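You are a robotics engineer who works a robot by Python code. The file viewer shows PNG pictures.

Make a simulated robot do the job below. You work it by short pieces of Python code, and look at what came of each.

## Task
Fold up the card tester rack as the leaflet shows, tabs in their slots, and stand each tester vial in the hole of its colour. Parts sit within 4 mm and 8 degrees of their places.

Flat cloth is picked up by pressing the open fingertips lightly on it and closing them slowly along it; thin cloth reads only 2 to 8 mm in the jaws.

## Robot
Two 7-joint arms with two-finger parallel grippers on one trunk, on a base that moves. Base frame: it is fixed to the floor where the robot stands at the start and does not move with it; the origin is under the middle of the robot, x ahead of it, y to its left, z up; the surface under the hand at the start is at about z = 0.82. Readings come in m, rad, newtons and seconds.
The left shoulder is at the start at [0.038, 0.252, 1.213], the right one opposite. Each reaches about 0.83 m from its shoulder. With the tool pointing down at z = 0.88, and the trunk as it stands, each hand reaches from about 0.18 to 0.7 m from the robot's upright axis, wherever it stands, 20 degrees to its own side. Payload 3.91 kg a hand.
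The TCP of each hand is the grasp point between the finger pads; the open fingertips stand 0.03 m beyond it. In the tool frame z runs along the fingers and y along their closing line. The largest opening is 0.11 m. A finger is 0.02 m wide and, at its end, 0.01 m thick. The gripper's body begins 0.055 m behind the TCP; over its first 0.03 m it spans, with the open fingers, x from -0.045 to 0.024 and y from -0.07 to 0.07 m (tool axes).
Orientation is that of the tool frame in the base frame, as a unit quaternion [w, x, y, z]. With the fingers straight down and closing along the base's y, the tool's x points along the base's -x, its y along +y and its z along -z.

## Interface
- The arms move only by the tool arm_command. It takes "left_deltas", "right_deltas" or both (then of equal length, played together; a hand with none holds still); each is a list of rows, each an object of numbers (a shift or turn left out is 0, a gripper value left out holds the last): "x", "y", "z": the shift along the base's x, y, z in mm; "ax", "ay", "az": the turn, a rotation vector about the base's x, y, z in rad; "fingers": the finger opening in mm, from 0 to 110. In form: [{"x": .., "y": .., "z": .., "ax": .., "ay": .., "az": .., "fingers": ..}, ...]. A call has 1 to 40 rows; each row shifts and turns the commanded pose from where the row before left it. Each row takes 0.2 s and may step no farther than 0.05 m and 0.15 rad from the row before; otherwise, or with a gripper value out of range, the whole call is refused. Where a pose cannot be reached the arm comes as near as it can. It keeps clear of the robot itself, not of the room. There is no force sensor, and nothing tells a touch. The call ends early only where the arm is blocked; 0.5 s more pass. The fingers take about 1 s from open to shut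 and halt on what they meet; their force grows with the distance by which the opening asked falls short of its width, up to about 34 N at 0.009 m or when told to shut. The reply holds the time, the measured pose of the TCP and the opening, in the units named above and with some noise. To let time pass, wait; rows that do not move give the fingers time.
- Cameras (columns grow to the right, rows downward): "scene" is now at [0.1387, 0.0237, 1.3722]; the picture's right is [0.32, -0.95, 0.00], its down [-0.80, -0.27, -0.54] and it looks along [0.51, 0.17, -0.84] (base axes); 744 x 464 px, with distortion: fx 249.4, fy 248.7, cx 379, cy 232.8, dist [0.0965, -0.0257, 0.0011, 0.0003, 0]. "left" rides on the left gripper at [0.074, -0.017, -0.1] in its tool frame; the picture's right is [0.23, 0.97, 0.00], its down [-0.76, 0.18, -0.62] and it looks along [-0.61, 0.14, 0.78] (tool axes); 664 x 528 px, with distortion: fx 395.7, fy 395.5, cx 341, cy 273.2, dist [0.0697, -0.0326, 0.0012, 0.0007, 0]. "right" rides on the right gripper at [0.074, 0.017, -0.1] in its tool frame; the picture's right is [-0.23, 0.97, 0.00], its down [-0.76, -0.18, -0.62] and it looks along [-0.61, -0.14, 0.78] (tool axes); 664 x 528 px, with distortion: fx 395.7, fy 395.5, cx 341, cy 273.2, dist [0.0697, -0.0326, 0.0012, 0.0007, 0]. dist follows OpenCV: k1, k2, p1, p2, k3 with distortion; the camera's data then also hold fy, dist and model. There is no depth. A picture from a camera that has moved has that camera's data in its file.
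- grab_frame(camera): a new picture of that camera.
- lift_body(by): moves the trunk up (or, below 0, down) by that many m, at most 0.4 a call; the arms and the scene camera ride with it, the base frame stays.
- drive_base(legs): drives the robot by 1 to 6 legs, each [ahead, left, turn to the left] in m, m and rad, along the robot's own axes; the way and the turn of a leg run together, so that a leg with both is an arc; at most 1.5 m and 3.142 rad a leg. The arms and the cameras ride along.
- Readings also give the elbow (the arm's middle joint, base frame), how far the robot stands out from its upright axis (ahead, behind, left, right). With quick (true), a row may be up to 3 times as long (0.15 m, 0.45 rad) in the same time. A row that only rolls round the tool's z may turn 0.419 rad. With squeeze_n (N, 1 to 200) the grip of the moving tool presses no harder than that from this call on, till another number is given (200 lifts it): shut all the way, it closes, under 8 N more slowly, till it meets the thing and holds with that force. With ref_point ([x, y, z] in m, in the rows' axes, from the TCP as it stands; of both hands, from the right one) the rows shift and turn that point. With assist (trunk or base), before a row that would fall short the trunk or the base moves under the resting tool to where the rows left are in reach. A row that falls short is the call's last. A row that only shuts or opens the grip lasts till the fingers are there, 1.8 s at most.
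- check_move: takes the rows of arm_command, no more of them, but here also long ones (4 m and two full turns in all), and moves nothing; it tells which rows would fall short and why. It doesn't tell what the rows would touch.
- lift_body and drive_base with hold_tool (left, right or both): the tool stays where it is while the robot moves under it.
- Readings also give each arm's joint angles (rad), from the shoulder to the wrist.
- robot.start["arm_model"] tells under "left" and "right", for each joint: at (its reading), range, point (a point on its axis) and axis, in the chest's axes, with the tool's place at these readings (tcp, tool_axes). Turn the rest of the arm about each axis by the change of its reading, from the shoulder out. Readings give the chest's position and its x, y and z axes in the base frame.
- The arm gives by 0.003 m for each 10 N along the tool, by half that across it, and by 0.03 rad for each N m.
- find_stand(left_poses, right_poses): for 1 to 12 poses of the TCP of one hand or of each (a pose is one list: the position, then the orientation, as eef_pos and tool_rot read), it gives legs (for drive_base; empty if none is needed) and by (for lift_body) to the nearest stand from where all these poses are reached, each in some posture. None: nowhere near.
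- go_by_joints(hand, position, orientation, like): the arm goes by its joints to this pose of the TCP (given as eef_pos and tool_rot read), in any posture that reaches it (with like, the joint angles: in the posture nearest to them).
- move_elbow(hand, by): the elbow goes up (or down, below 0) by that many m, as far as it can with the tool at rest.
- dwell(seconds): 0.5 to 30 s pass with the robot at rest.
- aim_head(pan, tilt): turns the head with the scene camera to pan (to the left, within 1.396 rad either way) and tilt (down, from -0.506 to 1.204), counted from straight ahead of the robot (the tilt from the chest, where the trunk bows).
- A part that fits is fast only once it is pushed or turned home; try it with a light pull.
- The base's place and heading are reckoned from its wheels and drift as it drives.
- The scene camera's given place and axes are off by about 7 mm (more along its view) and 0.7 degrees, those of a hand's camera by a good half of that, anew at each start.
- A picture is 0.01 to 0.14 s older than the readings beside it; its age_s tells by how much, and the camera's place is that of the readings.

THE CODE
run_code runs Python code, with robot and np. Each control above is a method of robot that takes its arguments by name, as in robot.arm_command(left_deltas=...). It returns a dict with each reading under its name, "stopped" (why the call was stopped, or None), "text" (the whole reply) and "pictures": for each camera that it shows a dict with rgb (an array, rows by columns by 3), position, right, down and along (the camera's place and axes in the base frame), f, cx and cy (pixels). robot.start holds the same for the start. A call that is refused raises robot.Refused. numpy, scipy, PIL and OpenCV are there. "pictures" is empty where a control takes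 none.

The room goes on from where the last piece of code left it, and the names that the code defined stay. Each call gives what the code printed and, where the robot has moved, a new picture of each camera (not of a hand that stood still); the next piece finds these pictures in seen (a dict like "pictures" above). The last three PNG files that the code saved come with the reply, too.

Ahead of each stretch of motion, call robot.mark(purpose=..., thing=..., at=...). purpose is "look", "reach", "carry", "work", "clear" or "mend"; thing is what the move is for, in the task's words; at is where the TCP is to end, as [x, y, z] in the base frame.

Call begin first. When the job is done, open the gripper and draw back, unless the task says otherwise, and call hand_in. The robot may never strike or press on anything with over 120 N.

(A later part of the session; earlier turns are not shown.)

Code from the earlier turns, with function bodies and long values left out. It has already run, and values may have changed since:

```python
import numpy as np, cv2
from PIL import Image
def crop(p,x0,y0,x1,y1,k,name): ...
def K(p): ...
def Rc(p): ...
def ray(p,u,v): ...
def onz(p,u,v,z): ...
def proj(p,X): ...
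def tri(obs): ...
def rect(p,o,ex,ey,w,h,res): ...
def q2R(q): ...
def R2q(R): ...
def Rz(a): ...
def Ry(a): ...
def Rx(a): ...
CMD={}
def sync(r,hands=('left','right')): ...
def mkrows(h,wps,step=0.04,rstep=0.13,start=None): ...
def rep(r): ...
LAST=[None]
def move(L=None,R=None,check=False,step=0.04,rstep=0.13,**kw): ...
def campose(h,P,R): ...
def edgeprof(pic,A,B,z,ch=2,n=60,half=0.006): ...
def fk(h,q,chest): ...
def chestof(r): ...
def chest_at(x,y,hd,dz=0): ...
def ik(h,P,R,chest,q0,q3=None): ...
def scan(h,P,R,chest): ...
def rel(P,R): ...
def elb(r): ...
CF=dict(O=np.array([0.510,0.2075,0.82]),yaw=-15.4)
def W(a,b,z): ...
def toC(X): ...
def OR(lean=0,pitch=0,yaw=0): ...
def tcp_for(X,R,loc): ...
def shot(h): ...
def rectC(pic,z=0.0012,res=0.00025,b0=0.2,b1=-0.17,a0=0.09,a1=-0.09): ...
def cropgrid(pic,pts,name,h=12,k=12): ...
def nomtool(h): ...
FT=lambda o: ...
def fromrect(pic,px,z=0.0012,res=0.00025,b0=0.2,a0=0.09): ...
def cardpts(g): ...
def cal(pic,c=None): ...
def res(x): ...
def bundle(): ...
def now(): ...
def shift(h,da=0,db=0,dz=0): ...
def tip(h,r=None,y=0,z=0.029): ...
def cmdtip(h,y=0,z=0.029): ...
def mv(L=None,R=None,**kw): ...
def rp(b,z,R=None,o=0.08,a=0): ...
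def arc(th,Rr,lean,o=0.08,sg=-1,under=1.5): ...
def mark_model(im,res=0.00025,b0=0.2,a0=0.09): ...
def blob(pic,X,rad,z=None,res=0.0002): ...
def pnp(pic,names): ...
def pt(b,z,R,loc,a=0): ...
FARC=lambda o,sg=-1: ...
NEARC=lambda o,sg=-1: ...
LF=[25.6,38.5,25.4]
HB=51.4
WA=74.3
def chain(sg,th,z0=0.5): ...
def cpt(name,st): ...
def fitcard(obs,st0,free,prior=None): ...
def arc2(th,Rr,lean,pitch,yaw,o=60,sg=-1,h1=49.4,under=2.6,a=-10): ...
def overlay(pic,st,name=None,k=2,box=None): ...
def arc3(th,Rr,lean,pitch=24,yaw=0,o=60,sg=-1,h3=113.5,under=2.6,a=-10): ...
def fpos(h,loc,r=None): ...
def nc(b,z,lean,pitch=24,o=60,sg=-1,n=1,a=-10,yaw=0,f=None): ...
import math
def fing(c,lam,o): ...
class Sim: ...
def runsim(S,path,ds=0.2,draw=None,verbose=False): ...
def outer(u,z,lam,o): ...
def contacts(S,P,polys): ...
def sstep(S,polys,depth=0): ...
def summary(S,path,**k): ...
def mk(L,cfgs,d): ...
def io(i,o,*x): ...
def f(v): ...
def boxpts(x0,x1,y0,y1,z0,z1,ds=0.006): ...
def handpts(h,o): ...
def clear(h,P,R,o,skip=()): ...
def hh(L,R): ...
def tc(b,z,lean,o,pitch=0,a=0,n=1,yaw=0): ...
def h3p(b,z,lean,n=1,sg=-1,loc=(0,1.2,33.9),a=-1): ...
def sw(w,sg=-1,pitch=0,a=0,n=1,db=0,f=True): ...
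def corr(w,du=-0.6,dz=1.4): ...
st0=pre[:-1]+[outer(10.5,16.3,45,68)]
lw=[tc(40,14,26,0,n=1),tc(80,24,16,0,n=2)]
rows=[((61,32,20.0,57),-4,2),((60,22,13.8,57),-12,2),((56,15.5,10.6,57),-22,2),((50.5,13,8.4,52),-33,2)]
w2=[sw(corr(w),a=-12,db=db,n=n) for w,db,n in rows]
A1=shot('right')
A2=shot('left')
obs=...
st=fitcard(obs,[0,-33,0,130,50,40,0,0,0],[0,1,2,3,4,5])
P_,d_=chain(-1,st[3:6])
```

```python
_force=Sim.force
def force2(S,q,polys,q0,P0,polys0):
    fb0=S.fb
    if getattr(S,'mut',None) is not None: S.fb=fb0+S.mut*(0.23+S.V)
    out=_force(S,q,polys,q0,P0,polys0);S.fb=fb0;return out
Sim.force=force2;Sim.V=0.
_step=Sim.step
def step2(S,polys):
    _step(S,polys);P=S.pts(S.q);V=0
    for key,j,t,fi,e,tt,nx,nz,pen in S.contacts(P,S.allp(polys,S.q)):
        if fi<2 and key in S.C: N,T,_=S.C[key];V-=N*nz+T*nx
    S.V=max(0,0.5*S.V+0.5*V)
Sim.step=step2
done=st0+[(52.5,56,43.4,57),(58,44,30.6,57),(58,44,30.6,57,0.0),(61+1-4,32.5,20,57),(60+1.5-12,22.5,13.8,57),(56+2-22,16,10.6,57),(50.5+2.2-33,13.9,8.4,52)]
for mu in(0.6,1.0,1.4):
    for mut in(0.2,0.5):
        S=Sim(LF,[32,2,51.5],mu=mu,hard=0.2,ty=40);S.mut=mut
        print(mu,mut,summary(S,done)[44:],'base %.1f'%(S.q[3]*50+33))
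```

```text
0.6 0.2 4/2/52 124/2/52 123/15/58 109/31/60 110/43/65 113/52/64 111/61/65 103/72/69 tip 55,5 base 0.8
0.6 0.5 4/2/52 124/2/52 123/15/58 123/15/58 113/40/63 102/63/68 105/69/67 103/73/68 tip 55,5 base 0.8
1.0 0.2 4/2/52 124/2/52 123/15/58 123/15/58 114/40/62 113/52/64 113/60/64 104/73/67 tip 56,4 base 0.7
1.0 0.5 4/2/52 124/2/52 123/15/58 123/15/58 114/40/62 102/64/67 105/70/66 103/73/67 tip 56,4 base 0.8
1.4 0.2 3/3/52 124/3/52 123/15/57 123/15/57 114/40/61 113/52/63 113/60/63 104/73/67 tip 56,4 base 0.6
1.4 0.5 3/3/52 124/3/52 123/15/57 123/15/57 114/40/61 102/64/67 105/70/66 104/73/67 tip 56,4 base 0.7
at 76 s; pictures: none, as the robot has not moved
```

```python
def lead(path):
    out=[path[0]]
    for B in path[1:]:
        A=out[-1];do=B[3]-A[3]
        if abs(do)>0.5: l=math.radians(A[2]);out.append((A[0]+do/2*math.cos(l),A[1]+do/2*math.sin(l),A[2],B[3]))
        out.append(B)
    return out
def simnow(path,mu,r1,draw=None,h=0.2,ty=40):
    S=Sim(LF,[r1,2,52],mu=mu,hard=h,ty=ty);S.q=np.r_[np.radians([159.8,8,43]),0.]
    lg=runsim(S,lead(path),ds=0.3,draw=draw);return ' '.join('%d/%d/%d'%tuple(l) for l in lg)+' tip %.0f,%.0f'%tuple(S.pts(S.q)[3])
rec=[(66.6,14.2,7.7,52),(72,12,4,60),(76,8.5,1,68),(68,10,2,68),(59,11,4,68),(52,11,4,56),(46,11,3,48),(40.5,11,1,42)]
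for mu,r1 in[(0.8,96),(0.5,96),(1.3,96),(0.8,115),(0.6,130),(1.2,130)]: print(mu,r1,simnow(rec,mu,r1,'a.png' if (mu,r1)==(0.8,96) else None))
```

```text
0.8 96 152/12/54 150/17/56 142/21/59 142/23/59 128/36/72 118/44/86 110/54/91 108/55/92 103/61/96 100/64/97 98/65/103 93/71/103 tip 40,11
0.5 96 152/13/55 150/17/56 141/20/60 141/13/63 99/2/52 96/2/52 96/2/52 96/2/52 98/2/52 96/2/52 102/2/52 96/2/52 tip 30,76
1.3 96 152/12/54 150/18/55 142/21/57 142/24/58 129/36/71 118/45/85 110/54/90 108/56/91 103/62/95 100/65/96 98/67/102 93/72/102 tip 40,10
0.8 115 153/12/54 150/16/55 142/20/58 143/22/59 133/29/75 124/37/91 119/43/100 117/45/100 110/54/102 106/59/102 98/68/102 95/71/103 tip 40,10
0.6 130 153/11/54 151/15/56 148/15/56 149/16/57 139/24/76 130/33/93 122/42/101 119/46/100 108/60/97 104/65/97 97/73/97 93/77/98 tip 40,7
1.2 130 153/11/54 151/15/55 148/14/55 150/16/56 140/24/75 130/33/92 122/44/100 119/47/99 108/61/96 104/66/96 97/74/96 93/78/97 tip 40,6
at 76 s; pictures: a.png
```

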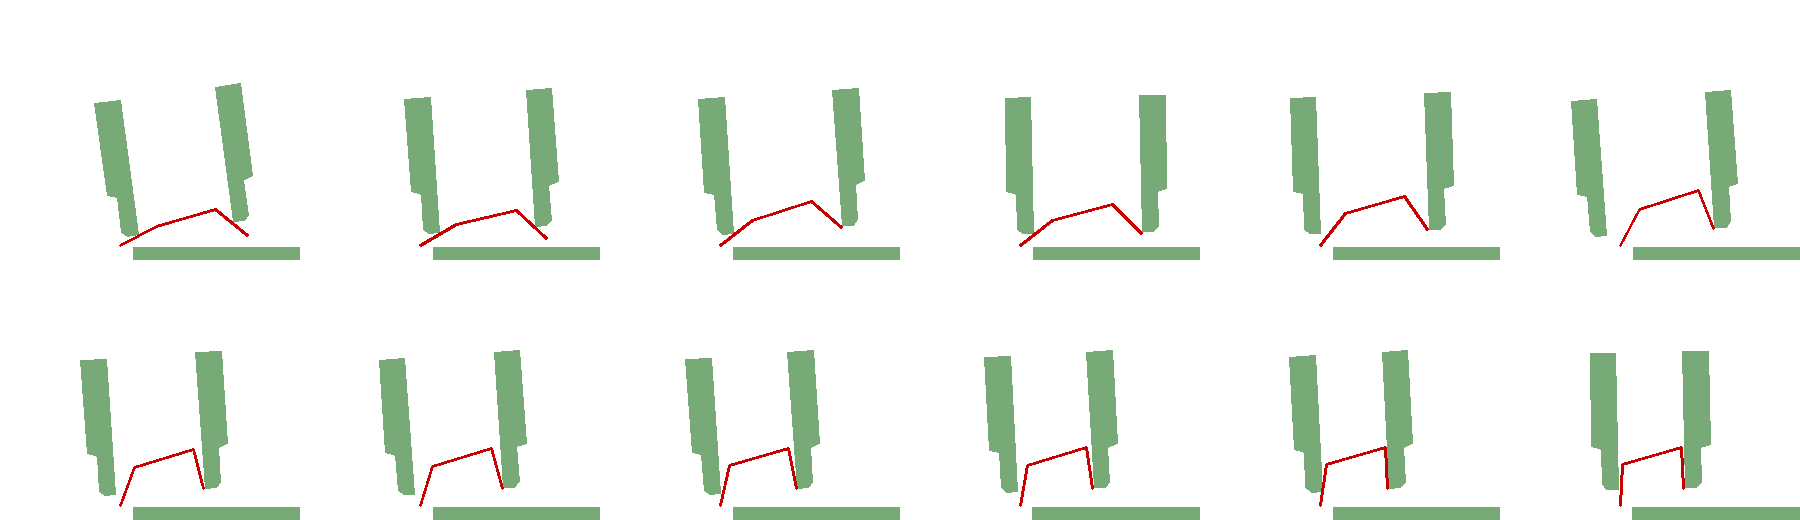

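```python
rec=[(66.6,14.2,7.7,52),(69,12,5,60),(65,11.5,4,60),(60,11.5,4,60),(55,11.5,4,60),(50,11,3,54),(45,11,2,48),(40.5,11,1,42)]
for mu,r1 in[(0.8,96),(0.5,96),(1.3,96),(0.8,115),(0.6,130),(1.2,130)]: print(mu,r1,simnow(rec,mu,r1,'a.png' if (mu,r1)==(0.8,96) else None))
CF['O']=W(st[0]*1e-3,st[1]*1e-3,0);CF['yaw']+=st[2];print(CF)
print('left tip',cmdtip('left'),'right',fpos('right',[0,26,29]))
lh=tc(88,1.0,24,0,a=-8,n=2);r=LAST[0];q0=np.array(r['left_joint angles'])
for q3 in(-0.76,-0.55,-0.45):
    q,e,pts=ik('left',lh[0],lh[1],chestof(r),q0,q3);print(q.round(2),e.round(3),pts[3])
ww=[sw(w,a=-13) for w in rec[1:]];print([hh(lh,w) for w in ww]);move(R=ww,check=True)
```

```text
0.8 96 152/12/54 148/21/58 137/36/62 127/50/67 115/66/65 107/75/62 102/82/58 95/90/56 91/93/58 91/92/73 89/94/74 tip 43,-1
0.5 96 152/13/55 148/21/58 136/37/63 127/48/71 117/61/73 110/71/70 104/78/67 97/86/65 94/89/67 93/88/82 89/92/80 tip 42,-0
1.3 96 152/12/54 148/21/58 137/36/62 127/50/67 115/66/65 107/75/62 102/82/58 95/90/56 91/93/58 91/92/73 89/94/74 tip 43,-1
0.8 115 153/12/54 148/20/58 140/32/67 128/48/67 115/65/65 108/75/61 103/82/58 96/90/55 91/94/57 91/92/72 89/94/73 tip 44,-1
0.6 130 153/11/54 150/19/59 143/28/70 129/47/69 116/65/65 108/75/60 102/82/56 95/90/54 91/94/55 91/92/71 89/94/72 tip 44,-1
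1.2 130 153/11/54 150/19/59 143/28/69 129/47/68 116/65/63 108/75/59 102/83/55 95/91/53 91/95/54 91/92/71 89/94/72 tip 44,-1
{'O': array([0.4918, 0.1276, 0.8216]), 'yaw': np.float64(-15.682341719199345)}
left tip [-2.2849 95.8705 14.8244] right [-13.2201  15.2304  14.397 ]
[ 1.38  0.72 -0.76  1.52  1.46 -1.75  0.19] 0.0 [0.2417 0.3869 0.9631]
[ 1.28  0.62 -0.55  1.52  1.32 -1.89  0.17] 0.0 [0.2433 0.3628 0.9329]
[ 1.24  0.56 -0.45  1.52  1.24 -1.96  0.14] 0.0 [0.2452 0.3479 0.9188]
[9, 11, 16, 21, 22, 22, 22]
7 rows every row is in reach
at 76 s; pictures: scene, a.png
```

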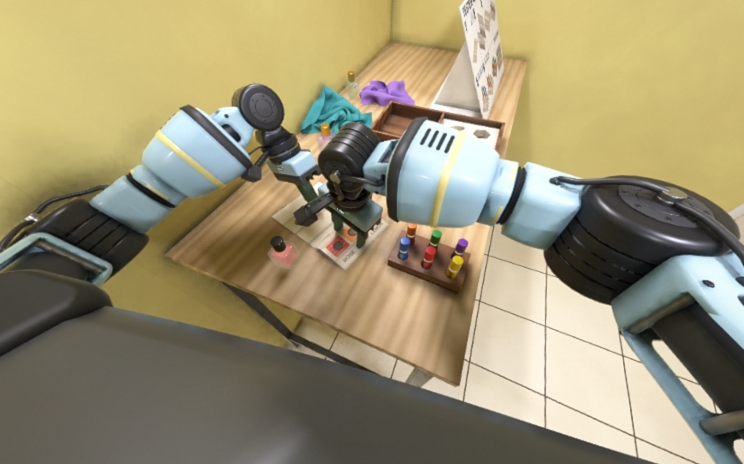

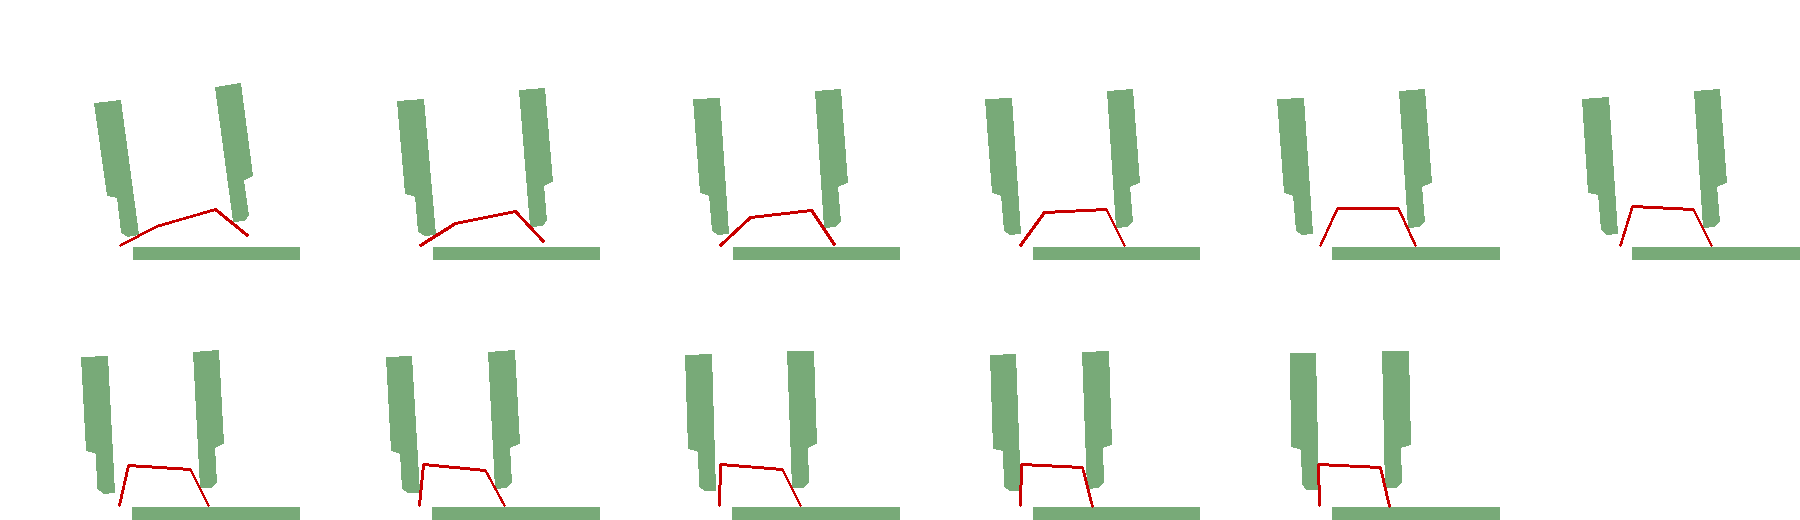

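```python
robot.mark(purpose="mend",thing="card tester rack, front wing",at=list(sw((45,14,2,48),a=-13)[0]))
r=robot.move_elbow(hand='left',by=-0.05);LAST[0]=r;rep(r)
lh=tc(93,0.5,24,0,a=-8,n=2)
r=mv(L=[lh])
rows=[(70,12.5,5,60),(66,14,4,60),(61,15,4,60)]
r=mv(R=[sw(corr(w,-1.2,0.6),a=-13,n=2) for w in rows])
A1=shot('right');A2=shot('left');Image.fromarray(A2['rgb']).save('a.png')
for loc in([0,-30,29],[0,30,29]): print(fpos('right',loc)+[0,HB,-0.5])
```

```text
t 77.3 stopped None
left [0.5186, 0.2318, 0.8628] err mm [ 0.1  0.1 -0.2] deg [0. 0. 0.] open 0.0 q [1.274, 0.546, -0.433, 1.487, 1.227, -1.991, 0.127] elbow [0.2532, 0.3465, 0.923]
right [0.4751, 0.117, 0.8614] err mm [1.  2.7 0. ] deg [-0.4  0.2  0.4] open 0.0519 q [1.92, -0.178, -1.585, 1.22, -1.751, 1.398, -1.323] elbow [0.4283, -0.2122, 1.0669]
chest [0.0745, -0.0978, 1.1237] [0.8685, 0.1243, -0.4799] base [0.0259, -0.1009, 0.144]
t 78.0 stopped None
left [0.5148, 0.23, 0.8528] err mm [ 2.4 -0.6  4.2] deg [-0.  -0.2 -0. ] open 0.0 q [1.257, 0.571, -0.463, 1.494, 1.248, -1.953, 0.127] elbow [0.2445, 0.3502, 0.9271]
right [0.475, 0.1169, 0.8616] err mm [0.9 2.6 0.2] deg [-0.4  0.2  0.4] open 0.0518 q [1.916, -0.178, -1.585, 1.218, -1.751, 1.396, -1.325] elbow [0.4283, -0.2122, 1.0669]
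chest [0.0737, -0.1002, 1.1255] [0.8692, 0.1244, -0.4786] base [0.026, -0.1008, 0.144]
t 79.5 stopped None
left [0.5146, 0.2298, 0.8526] err mm [ 2.2 -0.8  4. ] deg [-0.  -0.2 -0.1] open 0.0 q [1.257, 0.571, -0.461, 1.496, 1.25, -1.953, 0.127] elbow [0.2439, 0.3496, 0.9206]
right [0.4738, 0.1126, 0.8639] err mm [ 0.9  4.2 -0.6] deg [0.2 0.1 0.2] open 0.0604 q [1.932, -0.202, -1.588, 1.18, -1.716, 1.461, -1.34] elbow [0.4257, -0.2061, 1.0689]
chest [0.0736, -0.1001, 1.1253] [0.8691, 0.1245, -0.4788] base [0.0259, -0.1008, 0.146]
[-13.2444   4.3145  10.7009]
[-13.3992  64.1569  15.0441]
at 79 s; pictures: scene, right, left, a.png
```

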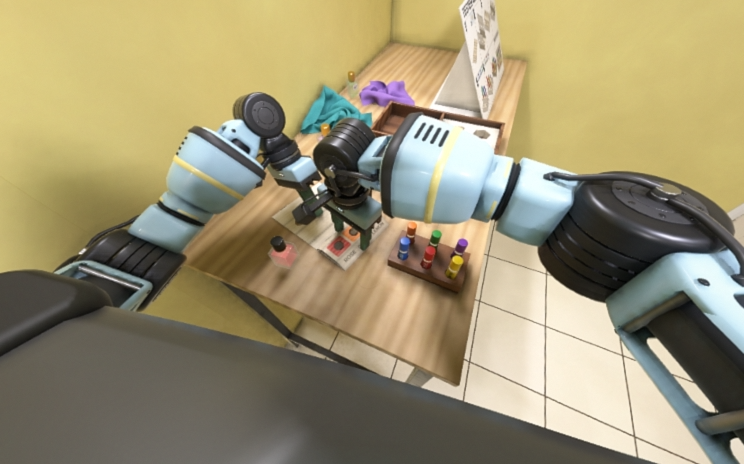

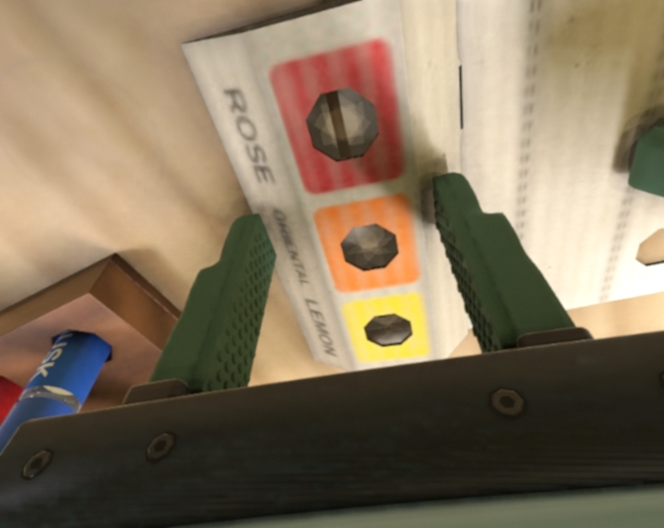

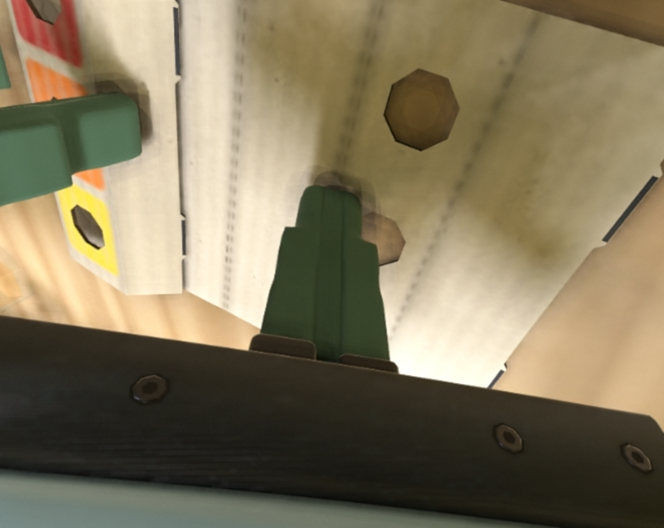

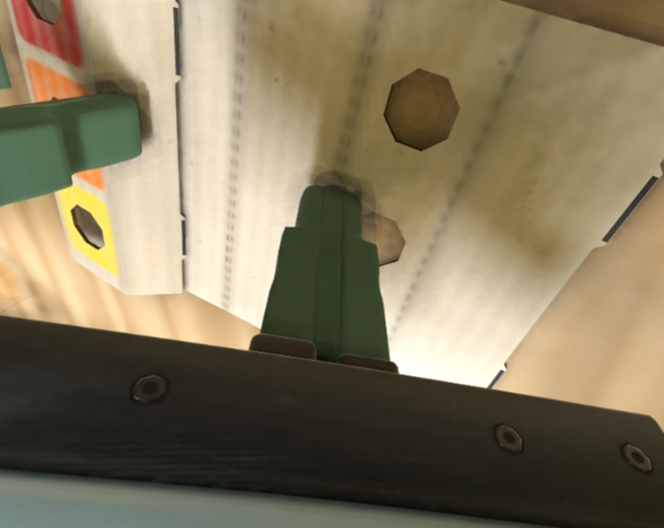

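```python
obs=[(A1,(-1,1,-45.5,19.4),(342,125)),(A1,(-1,1,0,19.4),(369,247)),(A1,(-1,1,45.5,19.4),(388,330)),(A1,(-1,0,-WA),(184,44)),(A1,(-1,0,WA),(316,360)),(A1,(-1,1,-WA),(258,30)),
(A2,(-1,3,WA),(184,293)),(A2,(-1,2,WA),(125,294)),(A2,(-1,1,45.5,19.4),(86,227)),(A2,(1,1,-45.5,19.4),(421,109)),(A2,(1,0,WA),(227,312))]
obs.pop(5)
st=fitcard(obs,[0,0,0,145,25,50,0,0,0],[0,1,2,3,4,5]);P_,d_=chain(-1,st[3:6]);print([(a+[HB,-0.5]).round(1) for a in P_])
Image.fromarray(np.hstack([overlay(A1,st,box=(100,0,664,400)),overlay(A2,st,box=(0,0,450,400))])).save('a.png')
for loc in([0,-30,29],[0,30,29]): print(fpos('right',loc)+[0,HB-st[1],-0.5])
```

```text
state [ -1.2  -0.    0.4 142.9  34.4  40.8   0.    0.    0. ] res [ 0.3  1.1  0.7  0.3  0.5 -0.4  0.6 -0.7  1.8 -0.6 -0.9 -0.1  0.6 -1.  -0.2  0.2 -0.8 -0.5 -2.1 -0.7]
[array([0., 0.]), array([20.4, 15.5]), array([58.9, 17.3]), array([78.9,  1.7])]
[-13.2444   4.3193  10.7009]
[-13.3992  64.1617  15.0441]
at 79 s; pictures: none, as the robot has not moved
```

```python
sync(LAST[0],('right',))
rows=[(66,24,13,60),(69,36,24,60)]
ww=[sw(w,a=-13,n=2) for w in rows];print([clear('right',*w[:3]) for w in ww])
r=mv(R=ww)
A1=shot('right');A2=shot('left');Image.fromarray(A2['rgb']).save('a.png')
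for loc in([0,-30,29],[0,30,29]): print(fpos('right',loc)+[0,HB,-0.5])
```

```text
['body-orange 22', 'body-blue 14']
t 80.7 stopped None
left [0.5146, 0.2298, 0.8527] err mm [ 2.2 -0.8  4.1] deg [-0.  -0.2 -0.3] open 0.0 q [1.257, 0.571, -0.463, 1.496, 1.25, -1.953, 0.127] elbow [0.2487, 0.3495, 0.926]
right [0.4739, 0.1076, 0.8719] err mm [ 0.5 -2.7 -0.5] deg [-0.5  0.1  0.1] open 0.0595 q [1.88, 0.009, -1.56, 1.515, -1.911, 1.185, -1.19] elbow [0.4453, -0.2721, 1.0505]
chest [0.0737, -0.1004, 1.1253] [0.869, 0.1246, -0.4788] base [0.0259, -0.1009, 0.144]
[-11.7767  11.4232  11.2303]
[-11.849   66.4334  35.1857]
at 81 s; pictures: scene, right, a.png
```

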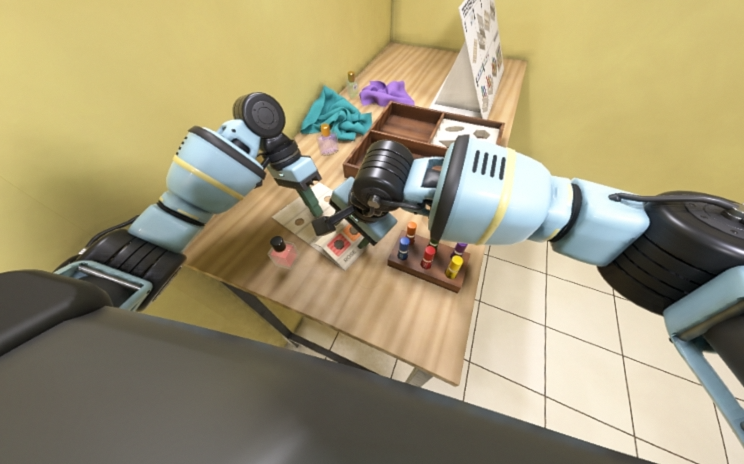

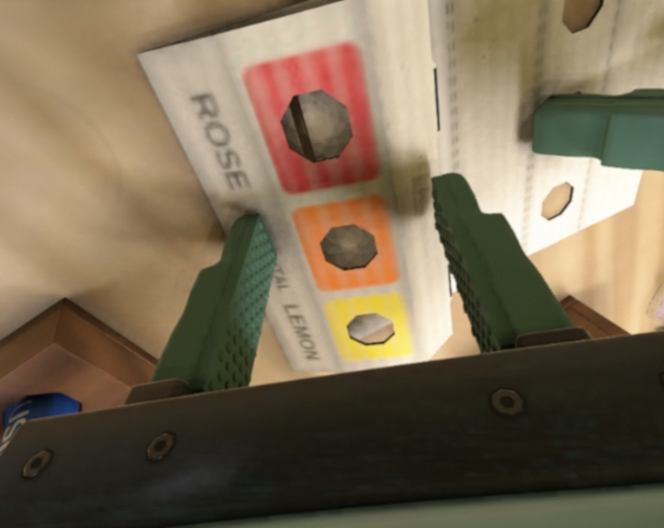

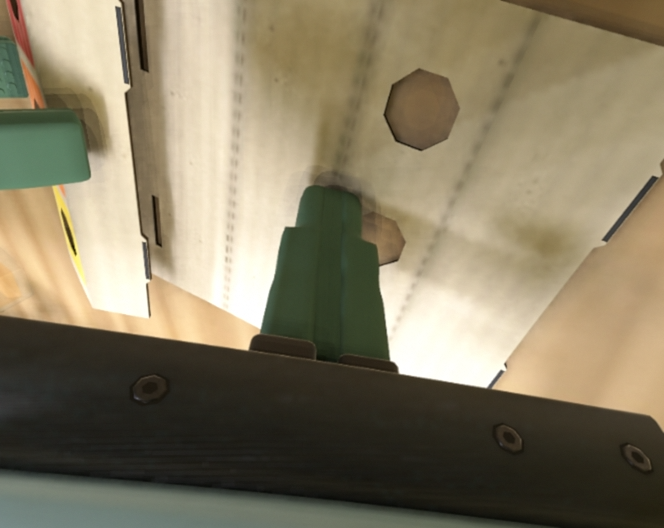

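```python
obs=[(A1,(-1,1,-45.5,19.4),(317,126)),(A1,(-1,1,0,19.4),(348.5,247)),(A1,(-1,1,45.5,19.4),(371,330)),(A1,(-1,0,-WA),(139,54)),(A1,(-1,3,WA),(451,333)),(A1,(1,1,45.5,19.4),(557,201)),
(A2,(-1,3,WA),(149,317)),(A2,(-1,2,WA),(92,309)),(A2,(1,1,-45.5,19.4),(421,109)),(A2,(1,0,WA),(227,312)),(A2,(0,12.05,39.6),(157.5,221)),(A2,(0,12.05,-26),(145,71))]
st=fitcard(obs,[0,0,0,140,10,50,0,0,0],[0,1,2,3,4,5]);P_,d_=chain(-1,st[3:6]);print([(a+[HB,-0.5]).round(1) for a in P_])
Image.fromarray(np.hstack([overlay(A1,st,box=(100,0,664,400)),overlay(A2,st,box=(0,0,450,400))])).save('a.png')
for loc in([0,-30,29],[0,30,29]): print(fpos('right',loc)+[0,HB-st[1],-0.5])
```

```text
state [ -1.4  -0.3   0.3 140.7  15.   46.    0.    0.    0. ] res [ 0.7  2.3  1.4  0.9  1.  -0.7  3.5 -0.5  1.2 -2.4  2.3 -0.7  0.1 -0.  -1.4 -2.2 -1.3 -0.1 -2.8 -0.8 -1.9  1.1 -2.9 -2.7]
[array([0., 0.]), array([19.8, 16.2]), array([54.9, 32.1]), array([78.5, 22.7])]
[-11.7767  11.6739  11.2303]
[-11.849   66.6842  35.1857]
at 81 s; pictures: none, as the robot has not moved
```

```python
CMD['right']=(CMD['right'][0]+Rz(CF['yaw']).apply([0,-0.0015,-0.0004]),CMD['right'][1])
rows=[(74,32,16,60),(74.3,25.5,11.5,60),(71.5,20,9,60)]
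ww=[sw(w,a=-13,n=n,db=-0.3) for w,n in zip(rows,(2,1,1))]
r=mv(R=ww)
def look():
    global A1,A2
    A1=shot('right');A2=shot('left')
look();Image.fromarray(A2['rgb']).save('a.png')
for loc in([0,-30,29],[0,30,29]): print(fpos('right',loc)+[0,HB,-0.5])
```

```text
t 81.8 stopped None
left [0.5145, 0.2298, 0.8526] err mm [ 2.1 -0.8  4. ] deg [-0.  -0.2 -0.1] open 0.0 q [1.257, 0.571, -0.461, 1.496, 1.25, -1.953, 0.127] elbow [0.2487, 0.3495, 0.926]
right [0.4738, 0.1165, 0.8647] err mm [-1.6 -0.7 -1.4] deg [-0.4  0.1  0. ] open 0.0596 q [1.925, -0.164, -1.581, 1.243, -1.749, 1.393, -1.312] elbow [0.4322, -0.2169, 1.0673]
chest [0.0737, -0.1002, 1.1253] [0.869, 0.1245, -0.4789] base [0.0259, -0.1008, 0.144]
[-14.3266  10.5444   9.4523]
[-14.3323  69.8755  18.387 ]
at 82 s; pictures: scene, right, a.png
```

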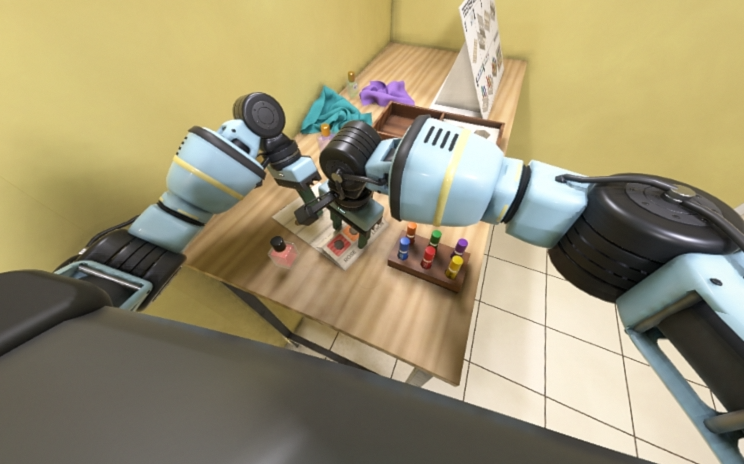

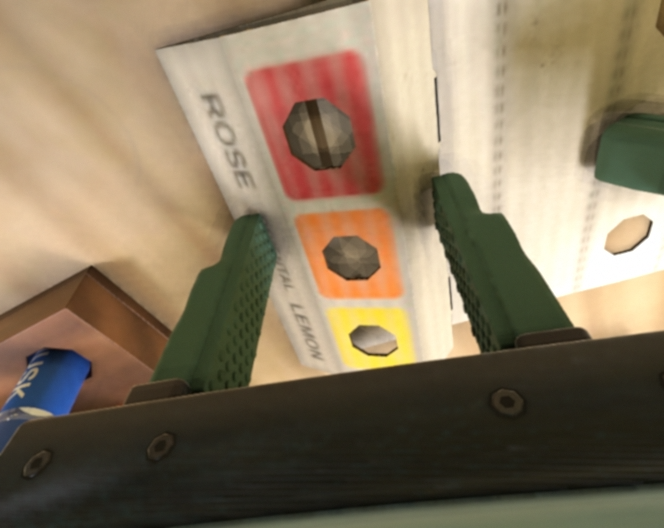

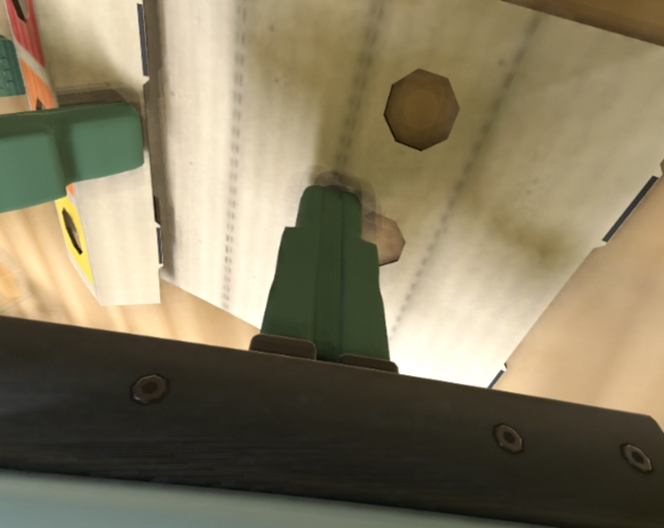

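```python
robot.mark(purpose="work",thing="card tester rack, front top and inner wall",at=list(sw((41,10,0,42),a=-13)[0]))
rows=[(66.5,16.5,6.5,60),(61,14.5,5,60),(55,13.5,4,60)]
r=mv(R=[sw(w,a=-13,n=2) for w in rows])
look();Image.fromarray(A2['rgb']).save('a.png')
for loc in([0,-30,29],[0,30,29]): print(fpos('right',loc)+[0,HB,-0.5])
```

```text
t 83.3 stopped None
left [0.5145, 0.2299, 0.8526] err mm [ 2.1 -0.7  4. ] deg [-0.  -0.2 -0.1] open 0.0 q [1.257, 0.571, -0.461, 1.496, 1.25, -1.953, 0.127] elbow [0.2487, 0.3495, 0.926]
right [0.4706, 0.1036, 0.8619] err mm [-1.  -0.2 -0.5] deg [-0.2 -0.2  0. ] open 0.0597 q [1.932, -0.176, -1.597, 1.223, -1.717, 1.457, -1.321] elbow [0.4312, -0.2117, 1.0692]
chest [0.0738, -0.1001, 1.1253] [0.869, 0.1245, -0.4789] base [0.0259, -0.1008, 0.146]
[-13.7468  -5.3746   8.8445]
[-13.7968  54.4895  12.8802]
at 84 s; pictures: scene, right, a.png
```

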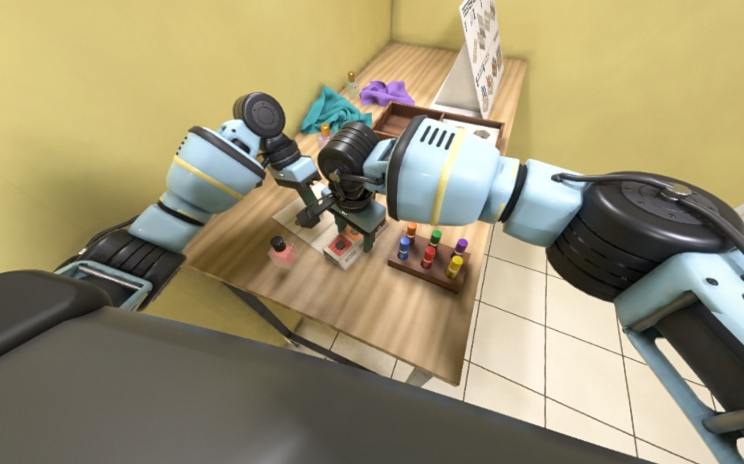

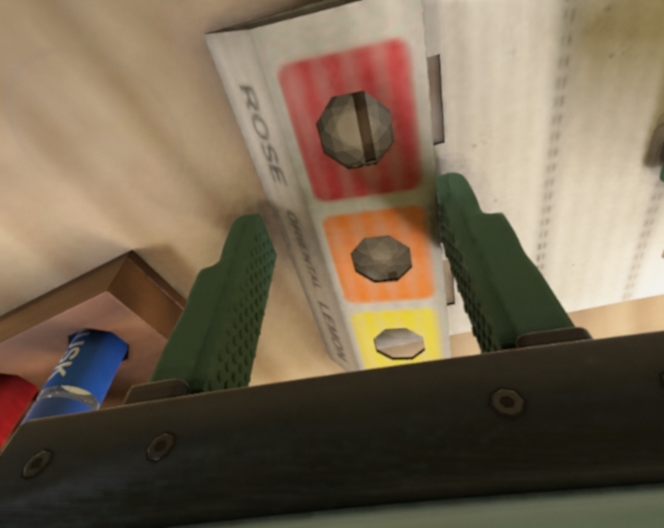

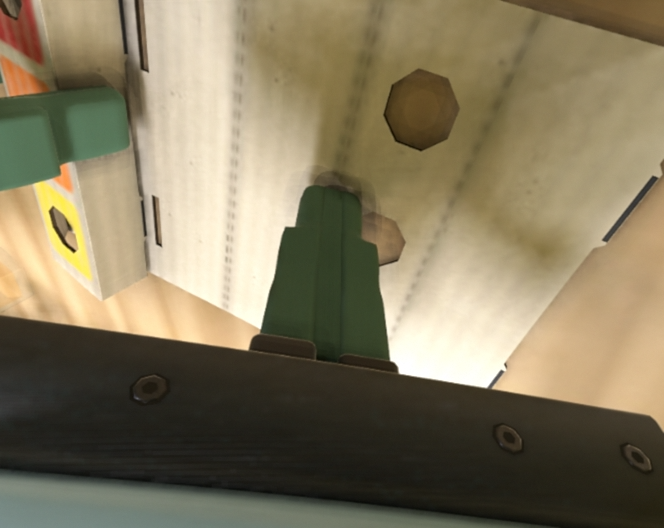

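```python
import inspect
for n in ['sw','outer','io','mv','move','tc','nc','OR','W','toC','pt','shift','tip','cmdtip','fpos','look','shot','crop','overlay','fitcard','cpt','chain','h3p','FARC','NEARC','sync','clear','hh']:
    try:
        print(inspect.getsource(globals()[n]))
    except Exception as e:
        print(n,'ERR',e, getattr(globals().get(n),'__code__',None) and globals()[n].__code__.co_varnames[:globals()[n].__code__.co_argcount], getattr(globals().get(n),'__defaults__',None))
print(CMD)
```

```text
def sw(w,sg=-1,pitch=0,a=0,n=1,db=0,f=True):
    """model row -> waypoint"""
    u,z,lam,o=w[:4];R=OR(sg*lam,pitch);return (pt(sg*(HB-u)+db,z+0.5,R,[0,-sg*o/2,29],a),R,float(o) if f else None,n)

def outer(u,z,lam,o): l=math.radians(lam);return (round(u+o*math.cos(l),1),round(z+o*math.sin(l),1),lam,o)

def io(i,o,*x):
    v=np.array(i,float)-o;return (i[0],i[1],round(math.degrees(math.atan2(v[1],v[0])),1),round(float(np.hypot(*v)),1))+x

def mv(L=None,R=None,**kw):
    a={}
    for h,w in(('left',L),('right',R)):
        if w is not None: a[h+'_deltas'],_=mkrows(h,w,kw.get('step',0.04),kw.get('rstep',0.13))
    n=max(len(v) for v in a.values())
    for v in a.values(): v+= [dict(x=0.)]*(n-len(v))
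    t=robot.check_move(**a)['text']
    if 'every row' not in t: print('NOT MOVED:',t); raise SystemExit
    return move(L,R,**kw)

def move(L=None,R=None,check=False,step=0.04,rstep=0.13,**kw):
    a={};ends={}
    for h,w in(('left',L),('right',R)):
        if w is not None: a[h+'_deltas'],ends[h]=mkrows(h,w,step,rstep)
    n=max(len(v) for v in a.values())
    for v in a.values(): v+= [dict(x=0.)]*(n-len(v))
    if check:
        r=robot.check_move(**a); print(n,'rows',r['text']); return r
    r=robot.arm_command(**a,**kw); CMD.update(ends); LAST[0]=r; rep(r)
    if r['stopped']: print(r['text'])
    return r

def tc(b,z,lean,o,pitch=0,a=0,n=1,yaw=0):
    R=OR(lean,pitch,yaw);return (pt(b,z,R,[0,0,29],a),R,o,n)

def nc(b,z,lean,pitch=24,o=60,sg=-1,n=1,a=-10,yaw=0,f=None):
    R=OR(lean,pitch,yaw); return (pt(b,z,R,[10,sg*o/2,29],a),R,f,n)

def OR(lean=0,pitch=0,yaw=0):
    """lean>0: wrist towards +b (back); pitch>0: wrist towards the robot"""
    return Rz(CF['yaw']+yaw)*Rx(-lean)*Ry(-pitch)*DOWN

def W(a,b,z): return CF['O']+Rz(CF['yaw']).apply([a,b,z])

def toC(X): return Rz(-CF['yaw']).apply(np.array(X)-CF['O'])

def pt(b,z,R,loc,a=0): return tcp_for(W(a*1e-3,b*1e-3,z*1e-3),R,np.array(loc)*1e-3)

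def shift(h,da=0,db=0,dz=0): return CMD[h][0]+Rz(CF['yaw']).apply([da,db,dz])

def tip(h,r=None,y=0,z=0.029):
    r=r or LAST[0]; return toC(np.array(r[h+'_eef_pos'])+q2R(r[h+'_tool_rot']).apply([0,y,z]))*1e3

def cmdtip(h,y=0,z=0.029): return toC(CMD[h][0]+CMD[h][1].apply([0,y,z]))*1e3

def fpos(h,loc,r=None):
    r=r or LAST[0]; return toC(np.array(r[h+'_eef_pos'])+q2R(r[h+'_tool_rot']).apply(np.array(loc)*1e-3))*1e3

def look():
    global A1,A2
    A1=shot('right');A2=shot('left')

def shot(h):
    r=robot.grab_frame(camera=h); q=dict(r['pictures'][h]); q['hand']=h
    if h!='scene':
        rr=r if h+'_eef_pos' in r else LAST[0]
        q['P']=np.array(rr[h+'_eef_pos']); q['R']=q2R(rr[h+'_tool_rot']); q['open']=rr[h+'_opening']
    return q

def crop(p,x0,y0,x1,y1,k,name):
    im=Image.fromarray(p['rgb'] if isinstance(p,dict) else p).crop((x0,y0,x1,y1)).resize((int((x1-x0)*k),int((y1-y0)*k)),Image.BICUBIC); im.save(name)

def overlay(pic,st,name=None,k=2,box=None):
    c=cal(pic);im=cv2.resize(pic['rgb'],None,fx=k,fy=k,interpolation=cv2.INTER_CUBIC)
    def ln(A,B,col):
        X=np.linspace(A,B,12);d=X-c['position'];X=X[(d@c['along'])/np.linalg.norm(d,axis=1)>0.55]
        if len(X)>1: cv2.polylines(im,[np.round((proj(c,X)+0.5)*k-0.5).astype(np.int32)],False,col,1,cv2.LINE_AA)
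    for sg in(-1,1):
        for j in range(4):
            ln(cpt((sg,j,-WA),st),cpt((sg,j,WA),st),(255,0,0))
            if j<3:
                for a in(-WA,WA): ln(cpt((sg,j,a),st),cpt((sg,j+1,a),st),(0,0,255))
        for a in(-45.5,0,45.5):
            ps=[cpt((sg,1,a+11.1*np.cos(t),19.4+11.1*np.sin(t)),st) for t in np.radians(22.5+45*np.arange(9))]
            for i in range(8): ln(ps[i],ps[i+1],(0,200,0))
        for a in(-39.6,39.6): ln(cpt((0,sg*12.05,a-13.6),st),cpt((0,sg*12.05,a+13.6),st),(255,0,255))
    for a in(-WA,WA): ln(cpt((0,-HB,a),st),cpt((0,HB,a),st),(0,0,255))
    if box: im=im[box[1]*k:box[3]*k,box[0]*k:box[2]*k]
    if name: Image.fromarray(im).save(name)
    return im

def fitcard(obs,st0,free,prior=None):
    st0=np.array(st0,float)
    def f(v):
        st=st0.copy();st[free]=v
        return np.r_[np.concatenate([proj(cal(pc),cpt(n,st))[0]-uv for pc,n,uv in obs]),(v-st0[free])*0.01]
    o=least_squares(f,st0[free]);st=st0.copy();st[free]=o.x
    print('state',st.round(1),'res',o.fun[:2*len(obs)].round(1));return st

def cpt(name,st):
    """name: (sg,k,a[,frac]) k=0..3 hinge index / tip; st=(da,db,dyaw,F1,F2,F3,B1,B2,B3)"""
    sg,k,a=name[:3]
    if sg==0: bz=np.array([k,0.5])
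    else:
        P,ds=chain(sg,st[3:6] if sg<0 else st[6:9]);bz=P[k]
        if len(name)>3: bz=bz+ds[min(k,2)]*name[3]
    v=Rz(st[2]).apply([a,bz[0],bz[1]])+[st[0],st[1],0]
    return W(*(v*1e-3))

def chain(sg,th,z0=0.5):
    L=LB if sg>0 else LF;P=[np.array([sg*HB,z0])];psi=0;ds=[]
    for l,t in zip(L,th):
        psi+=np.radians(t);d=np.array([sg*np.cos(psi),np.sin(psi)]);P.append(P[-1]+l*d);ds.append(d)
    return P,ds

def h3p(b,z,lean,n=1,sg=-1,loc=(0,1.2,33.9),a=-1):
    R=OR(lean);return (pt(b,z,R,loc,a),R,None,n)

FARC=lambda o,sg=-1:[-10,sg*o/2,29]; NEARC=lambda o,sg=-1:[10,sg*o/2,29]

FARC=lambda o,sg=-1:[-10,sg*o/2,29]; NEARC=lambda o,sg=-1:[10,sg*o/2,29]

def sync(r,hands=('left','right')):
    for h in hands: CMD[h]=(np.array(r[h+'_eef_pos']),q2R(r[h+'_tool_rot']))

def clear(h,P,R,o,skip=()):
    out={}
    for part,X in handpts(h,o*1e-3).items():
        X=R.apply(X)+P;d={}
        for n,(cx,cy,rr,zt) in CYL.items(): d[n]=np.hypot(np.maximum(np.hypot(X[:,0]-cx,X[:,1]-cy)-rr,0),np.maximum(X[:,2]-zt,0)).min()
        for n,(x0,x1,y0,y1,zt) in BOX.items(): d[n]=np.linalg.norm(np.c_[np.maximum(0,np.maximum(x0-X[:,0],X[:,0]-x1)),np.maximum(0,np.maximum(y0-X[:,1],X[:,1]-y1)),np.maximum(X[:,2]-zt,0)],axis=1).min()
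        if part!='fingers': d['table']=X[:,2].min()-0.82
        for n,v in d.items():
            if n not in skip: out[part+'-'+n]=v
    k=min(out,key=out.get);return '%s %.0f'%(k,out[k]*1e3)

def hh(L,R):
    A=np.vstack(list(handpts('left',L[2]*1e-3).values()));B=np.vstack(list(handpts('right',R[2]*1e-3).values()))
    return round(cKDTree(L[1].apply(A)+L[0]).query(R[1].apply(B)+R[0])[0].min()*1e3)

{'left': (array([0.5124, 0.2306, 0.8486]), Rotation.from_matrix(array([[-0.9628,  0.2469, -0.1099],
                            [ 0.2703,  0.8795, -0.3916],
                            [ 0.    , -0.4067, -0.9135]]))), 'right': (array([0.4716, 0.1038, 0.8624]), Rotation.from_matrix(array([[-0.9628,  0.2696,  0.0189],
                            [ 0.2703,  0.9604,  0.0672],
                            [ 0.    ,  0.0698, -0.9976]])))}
at 84 s; pictures: none, as the robot has not moved
```

```python
look();S=shot('scene')
crop(A2,0,0,664,528,2,'l.png');crop(A1,0,0,664,528,2,'r.png');crop(S,250,100,550,340,4,'s.png')
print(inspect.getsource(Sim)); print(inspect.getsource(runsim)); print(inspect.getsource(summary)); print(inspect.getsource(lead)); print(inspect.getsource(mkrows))
```

```text
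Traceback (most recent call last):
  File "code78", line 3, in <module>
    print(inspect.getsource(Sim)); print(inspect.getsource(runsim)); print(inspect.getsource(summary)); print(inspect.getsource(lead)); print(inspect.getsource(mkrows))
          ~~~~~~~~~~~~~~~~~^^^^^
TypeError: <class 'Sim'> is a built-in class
at 84 s; pictures: l.png, r.png, s.png
```

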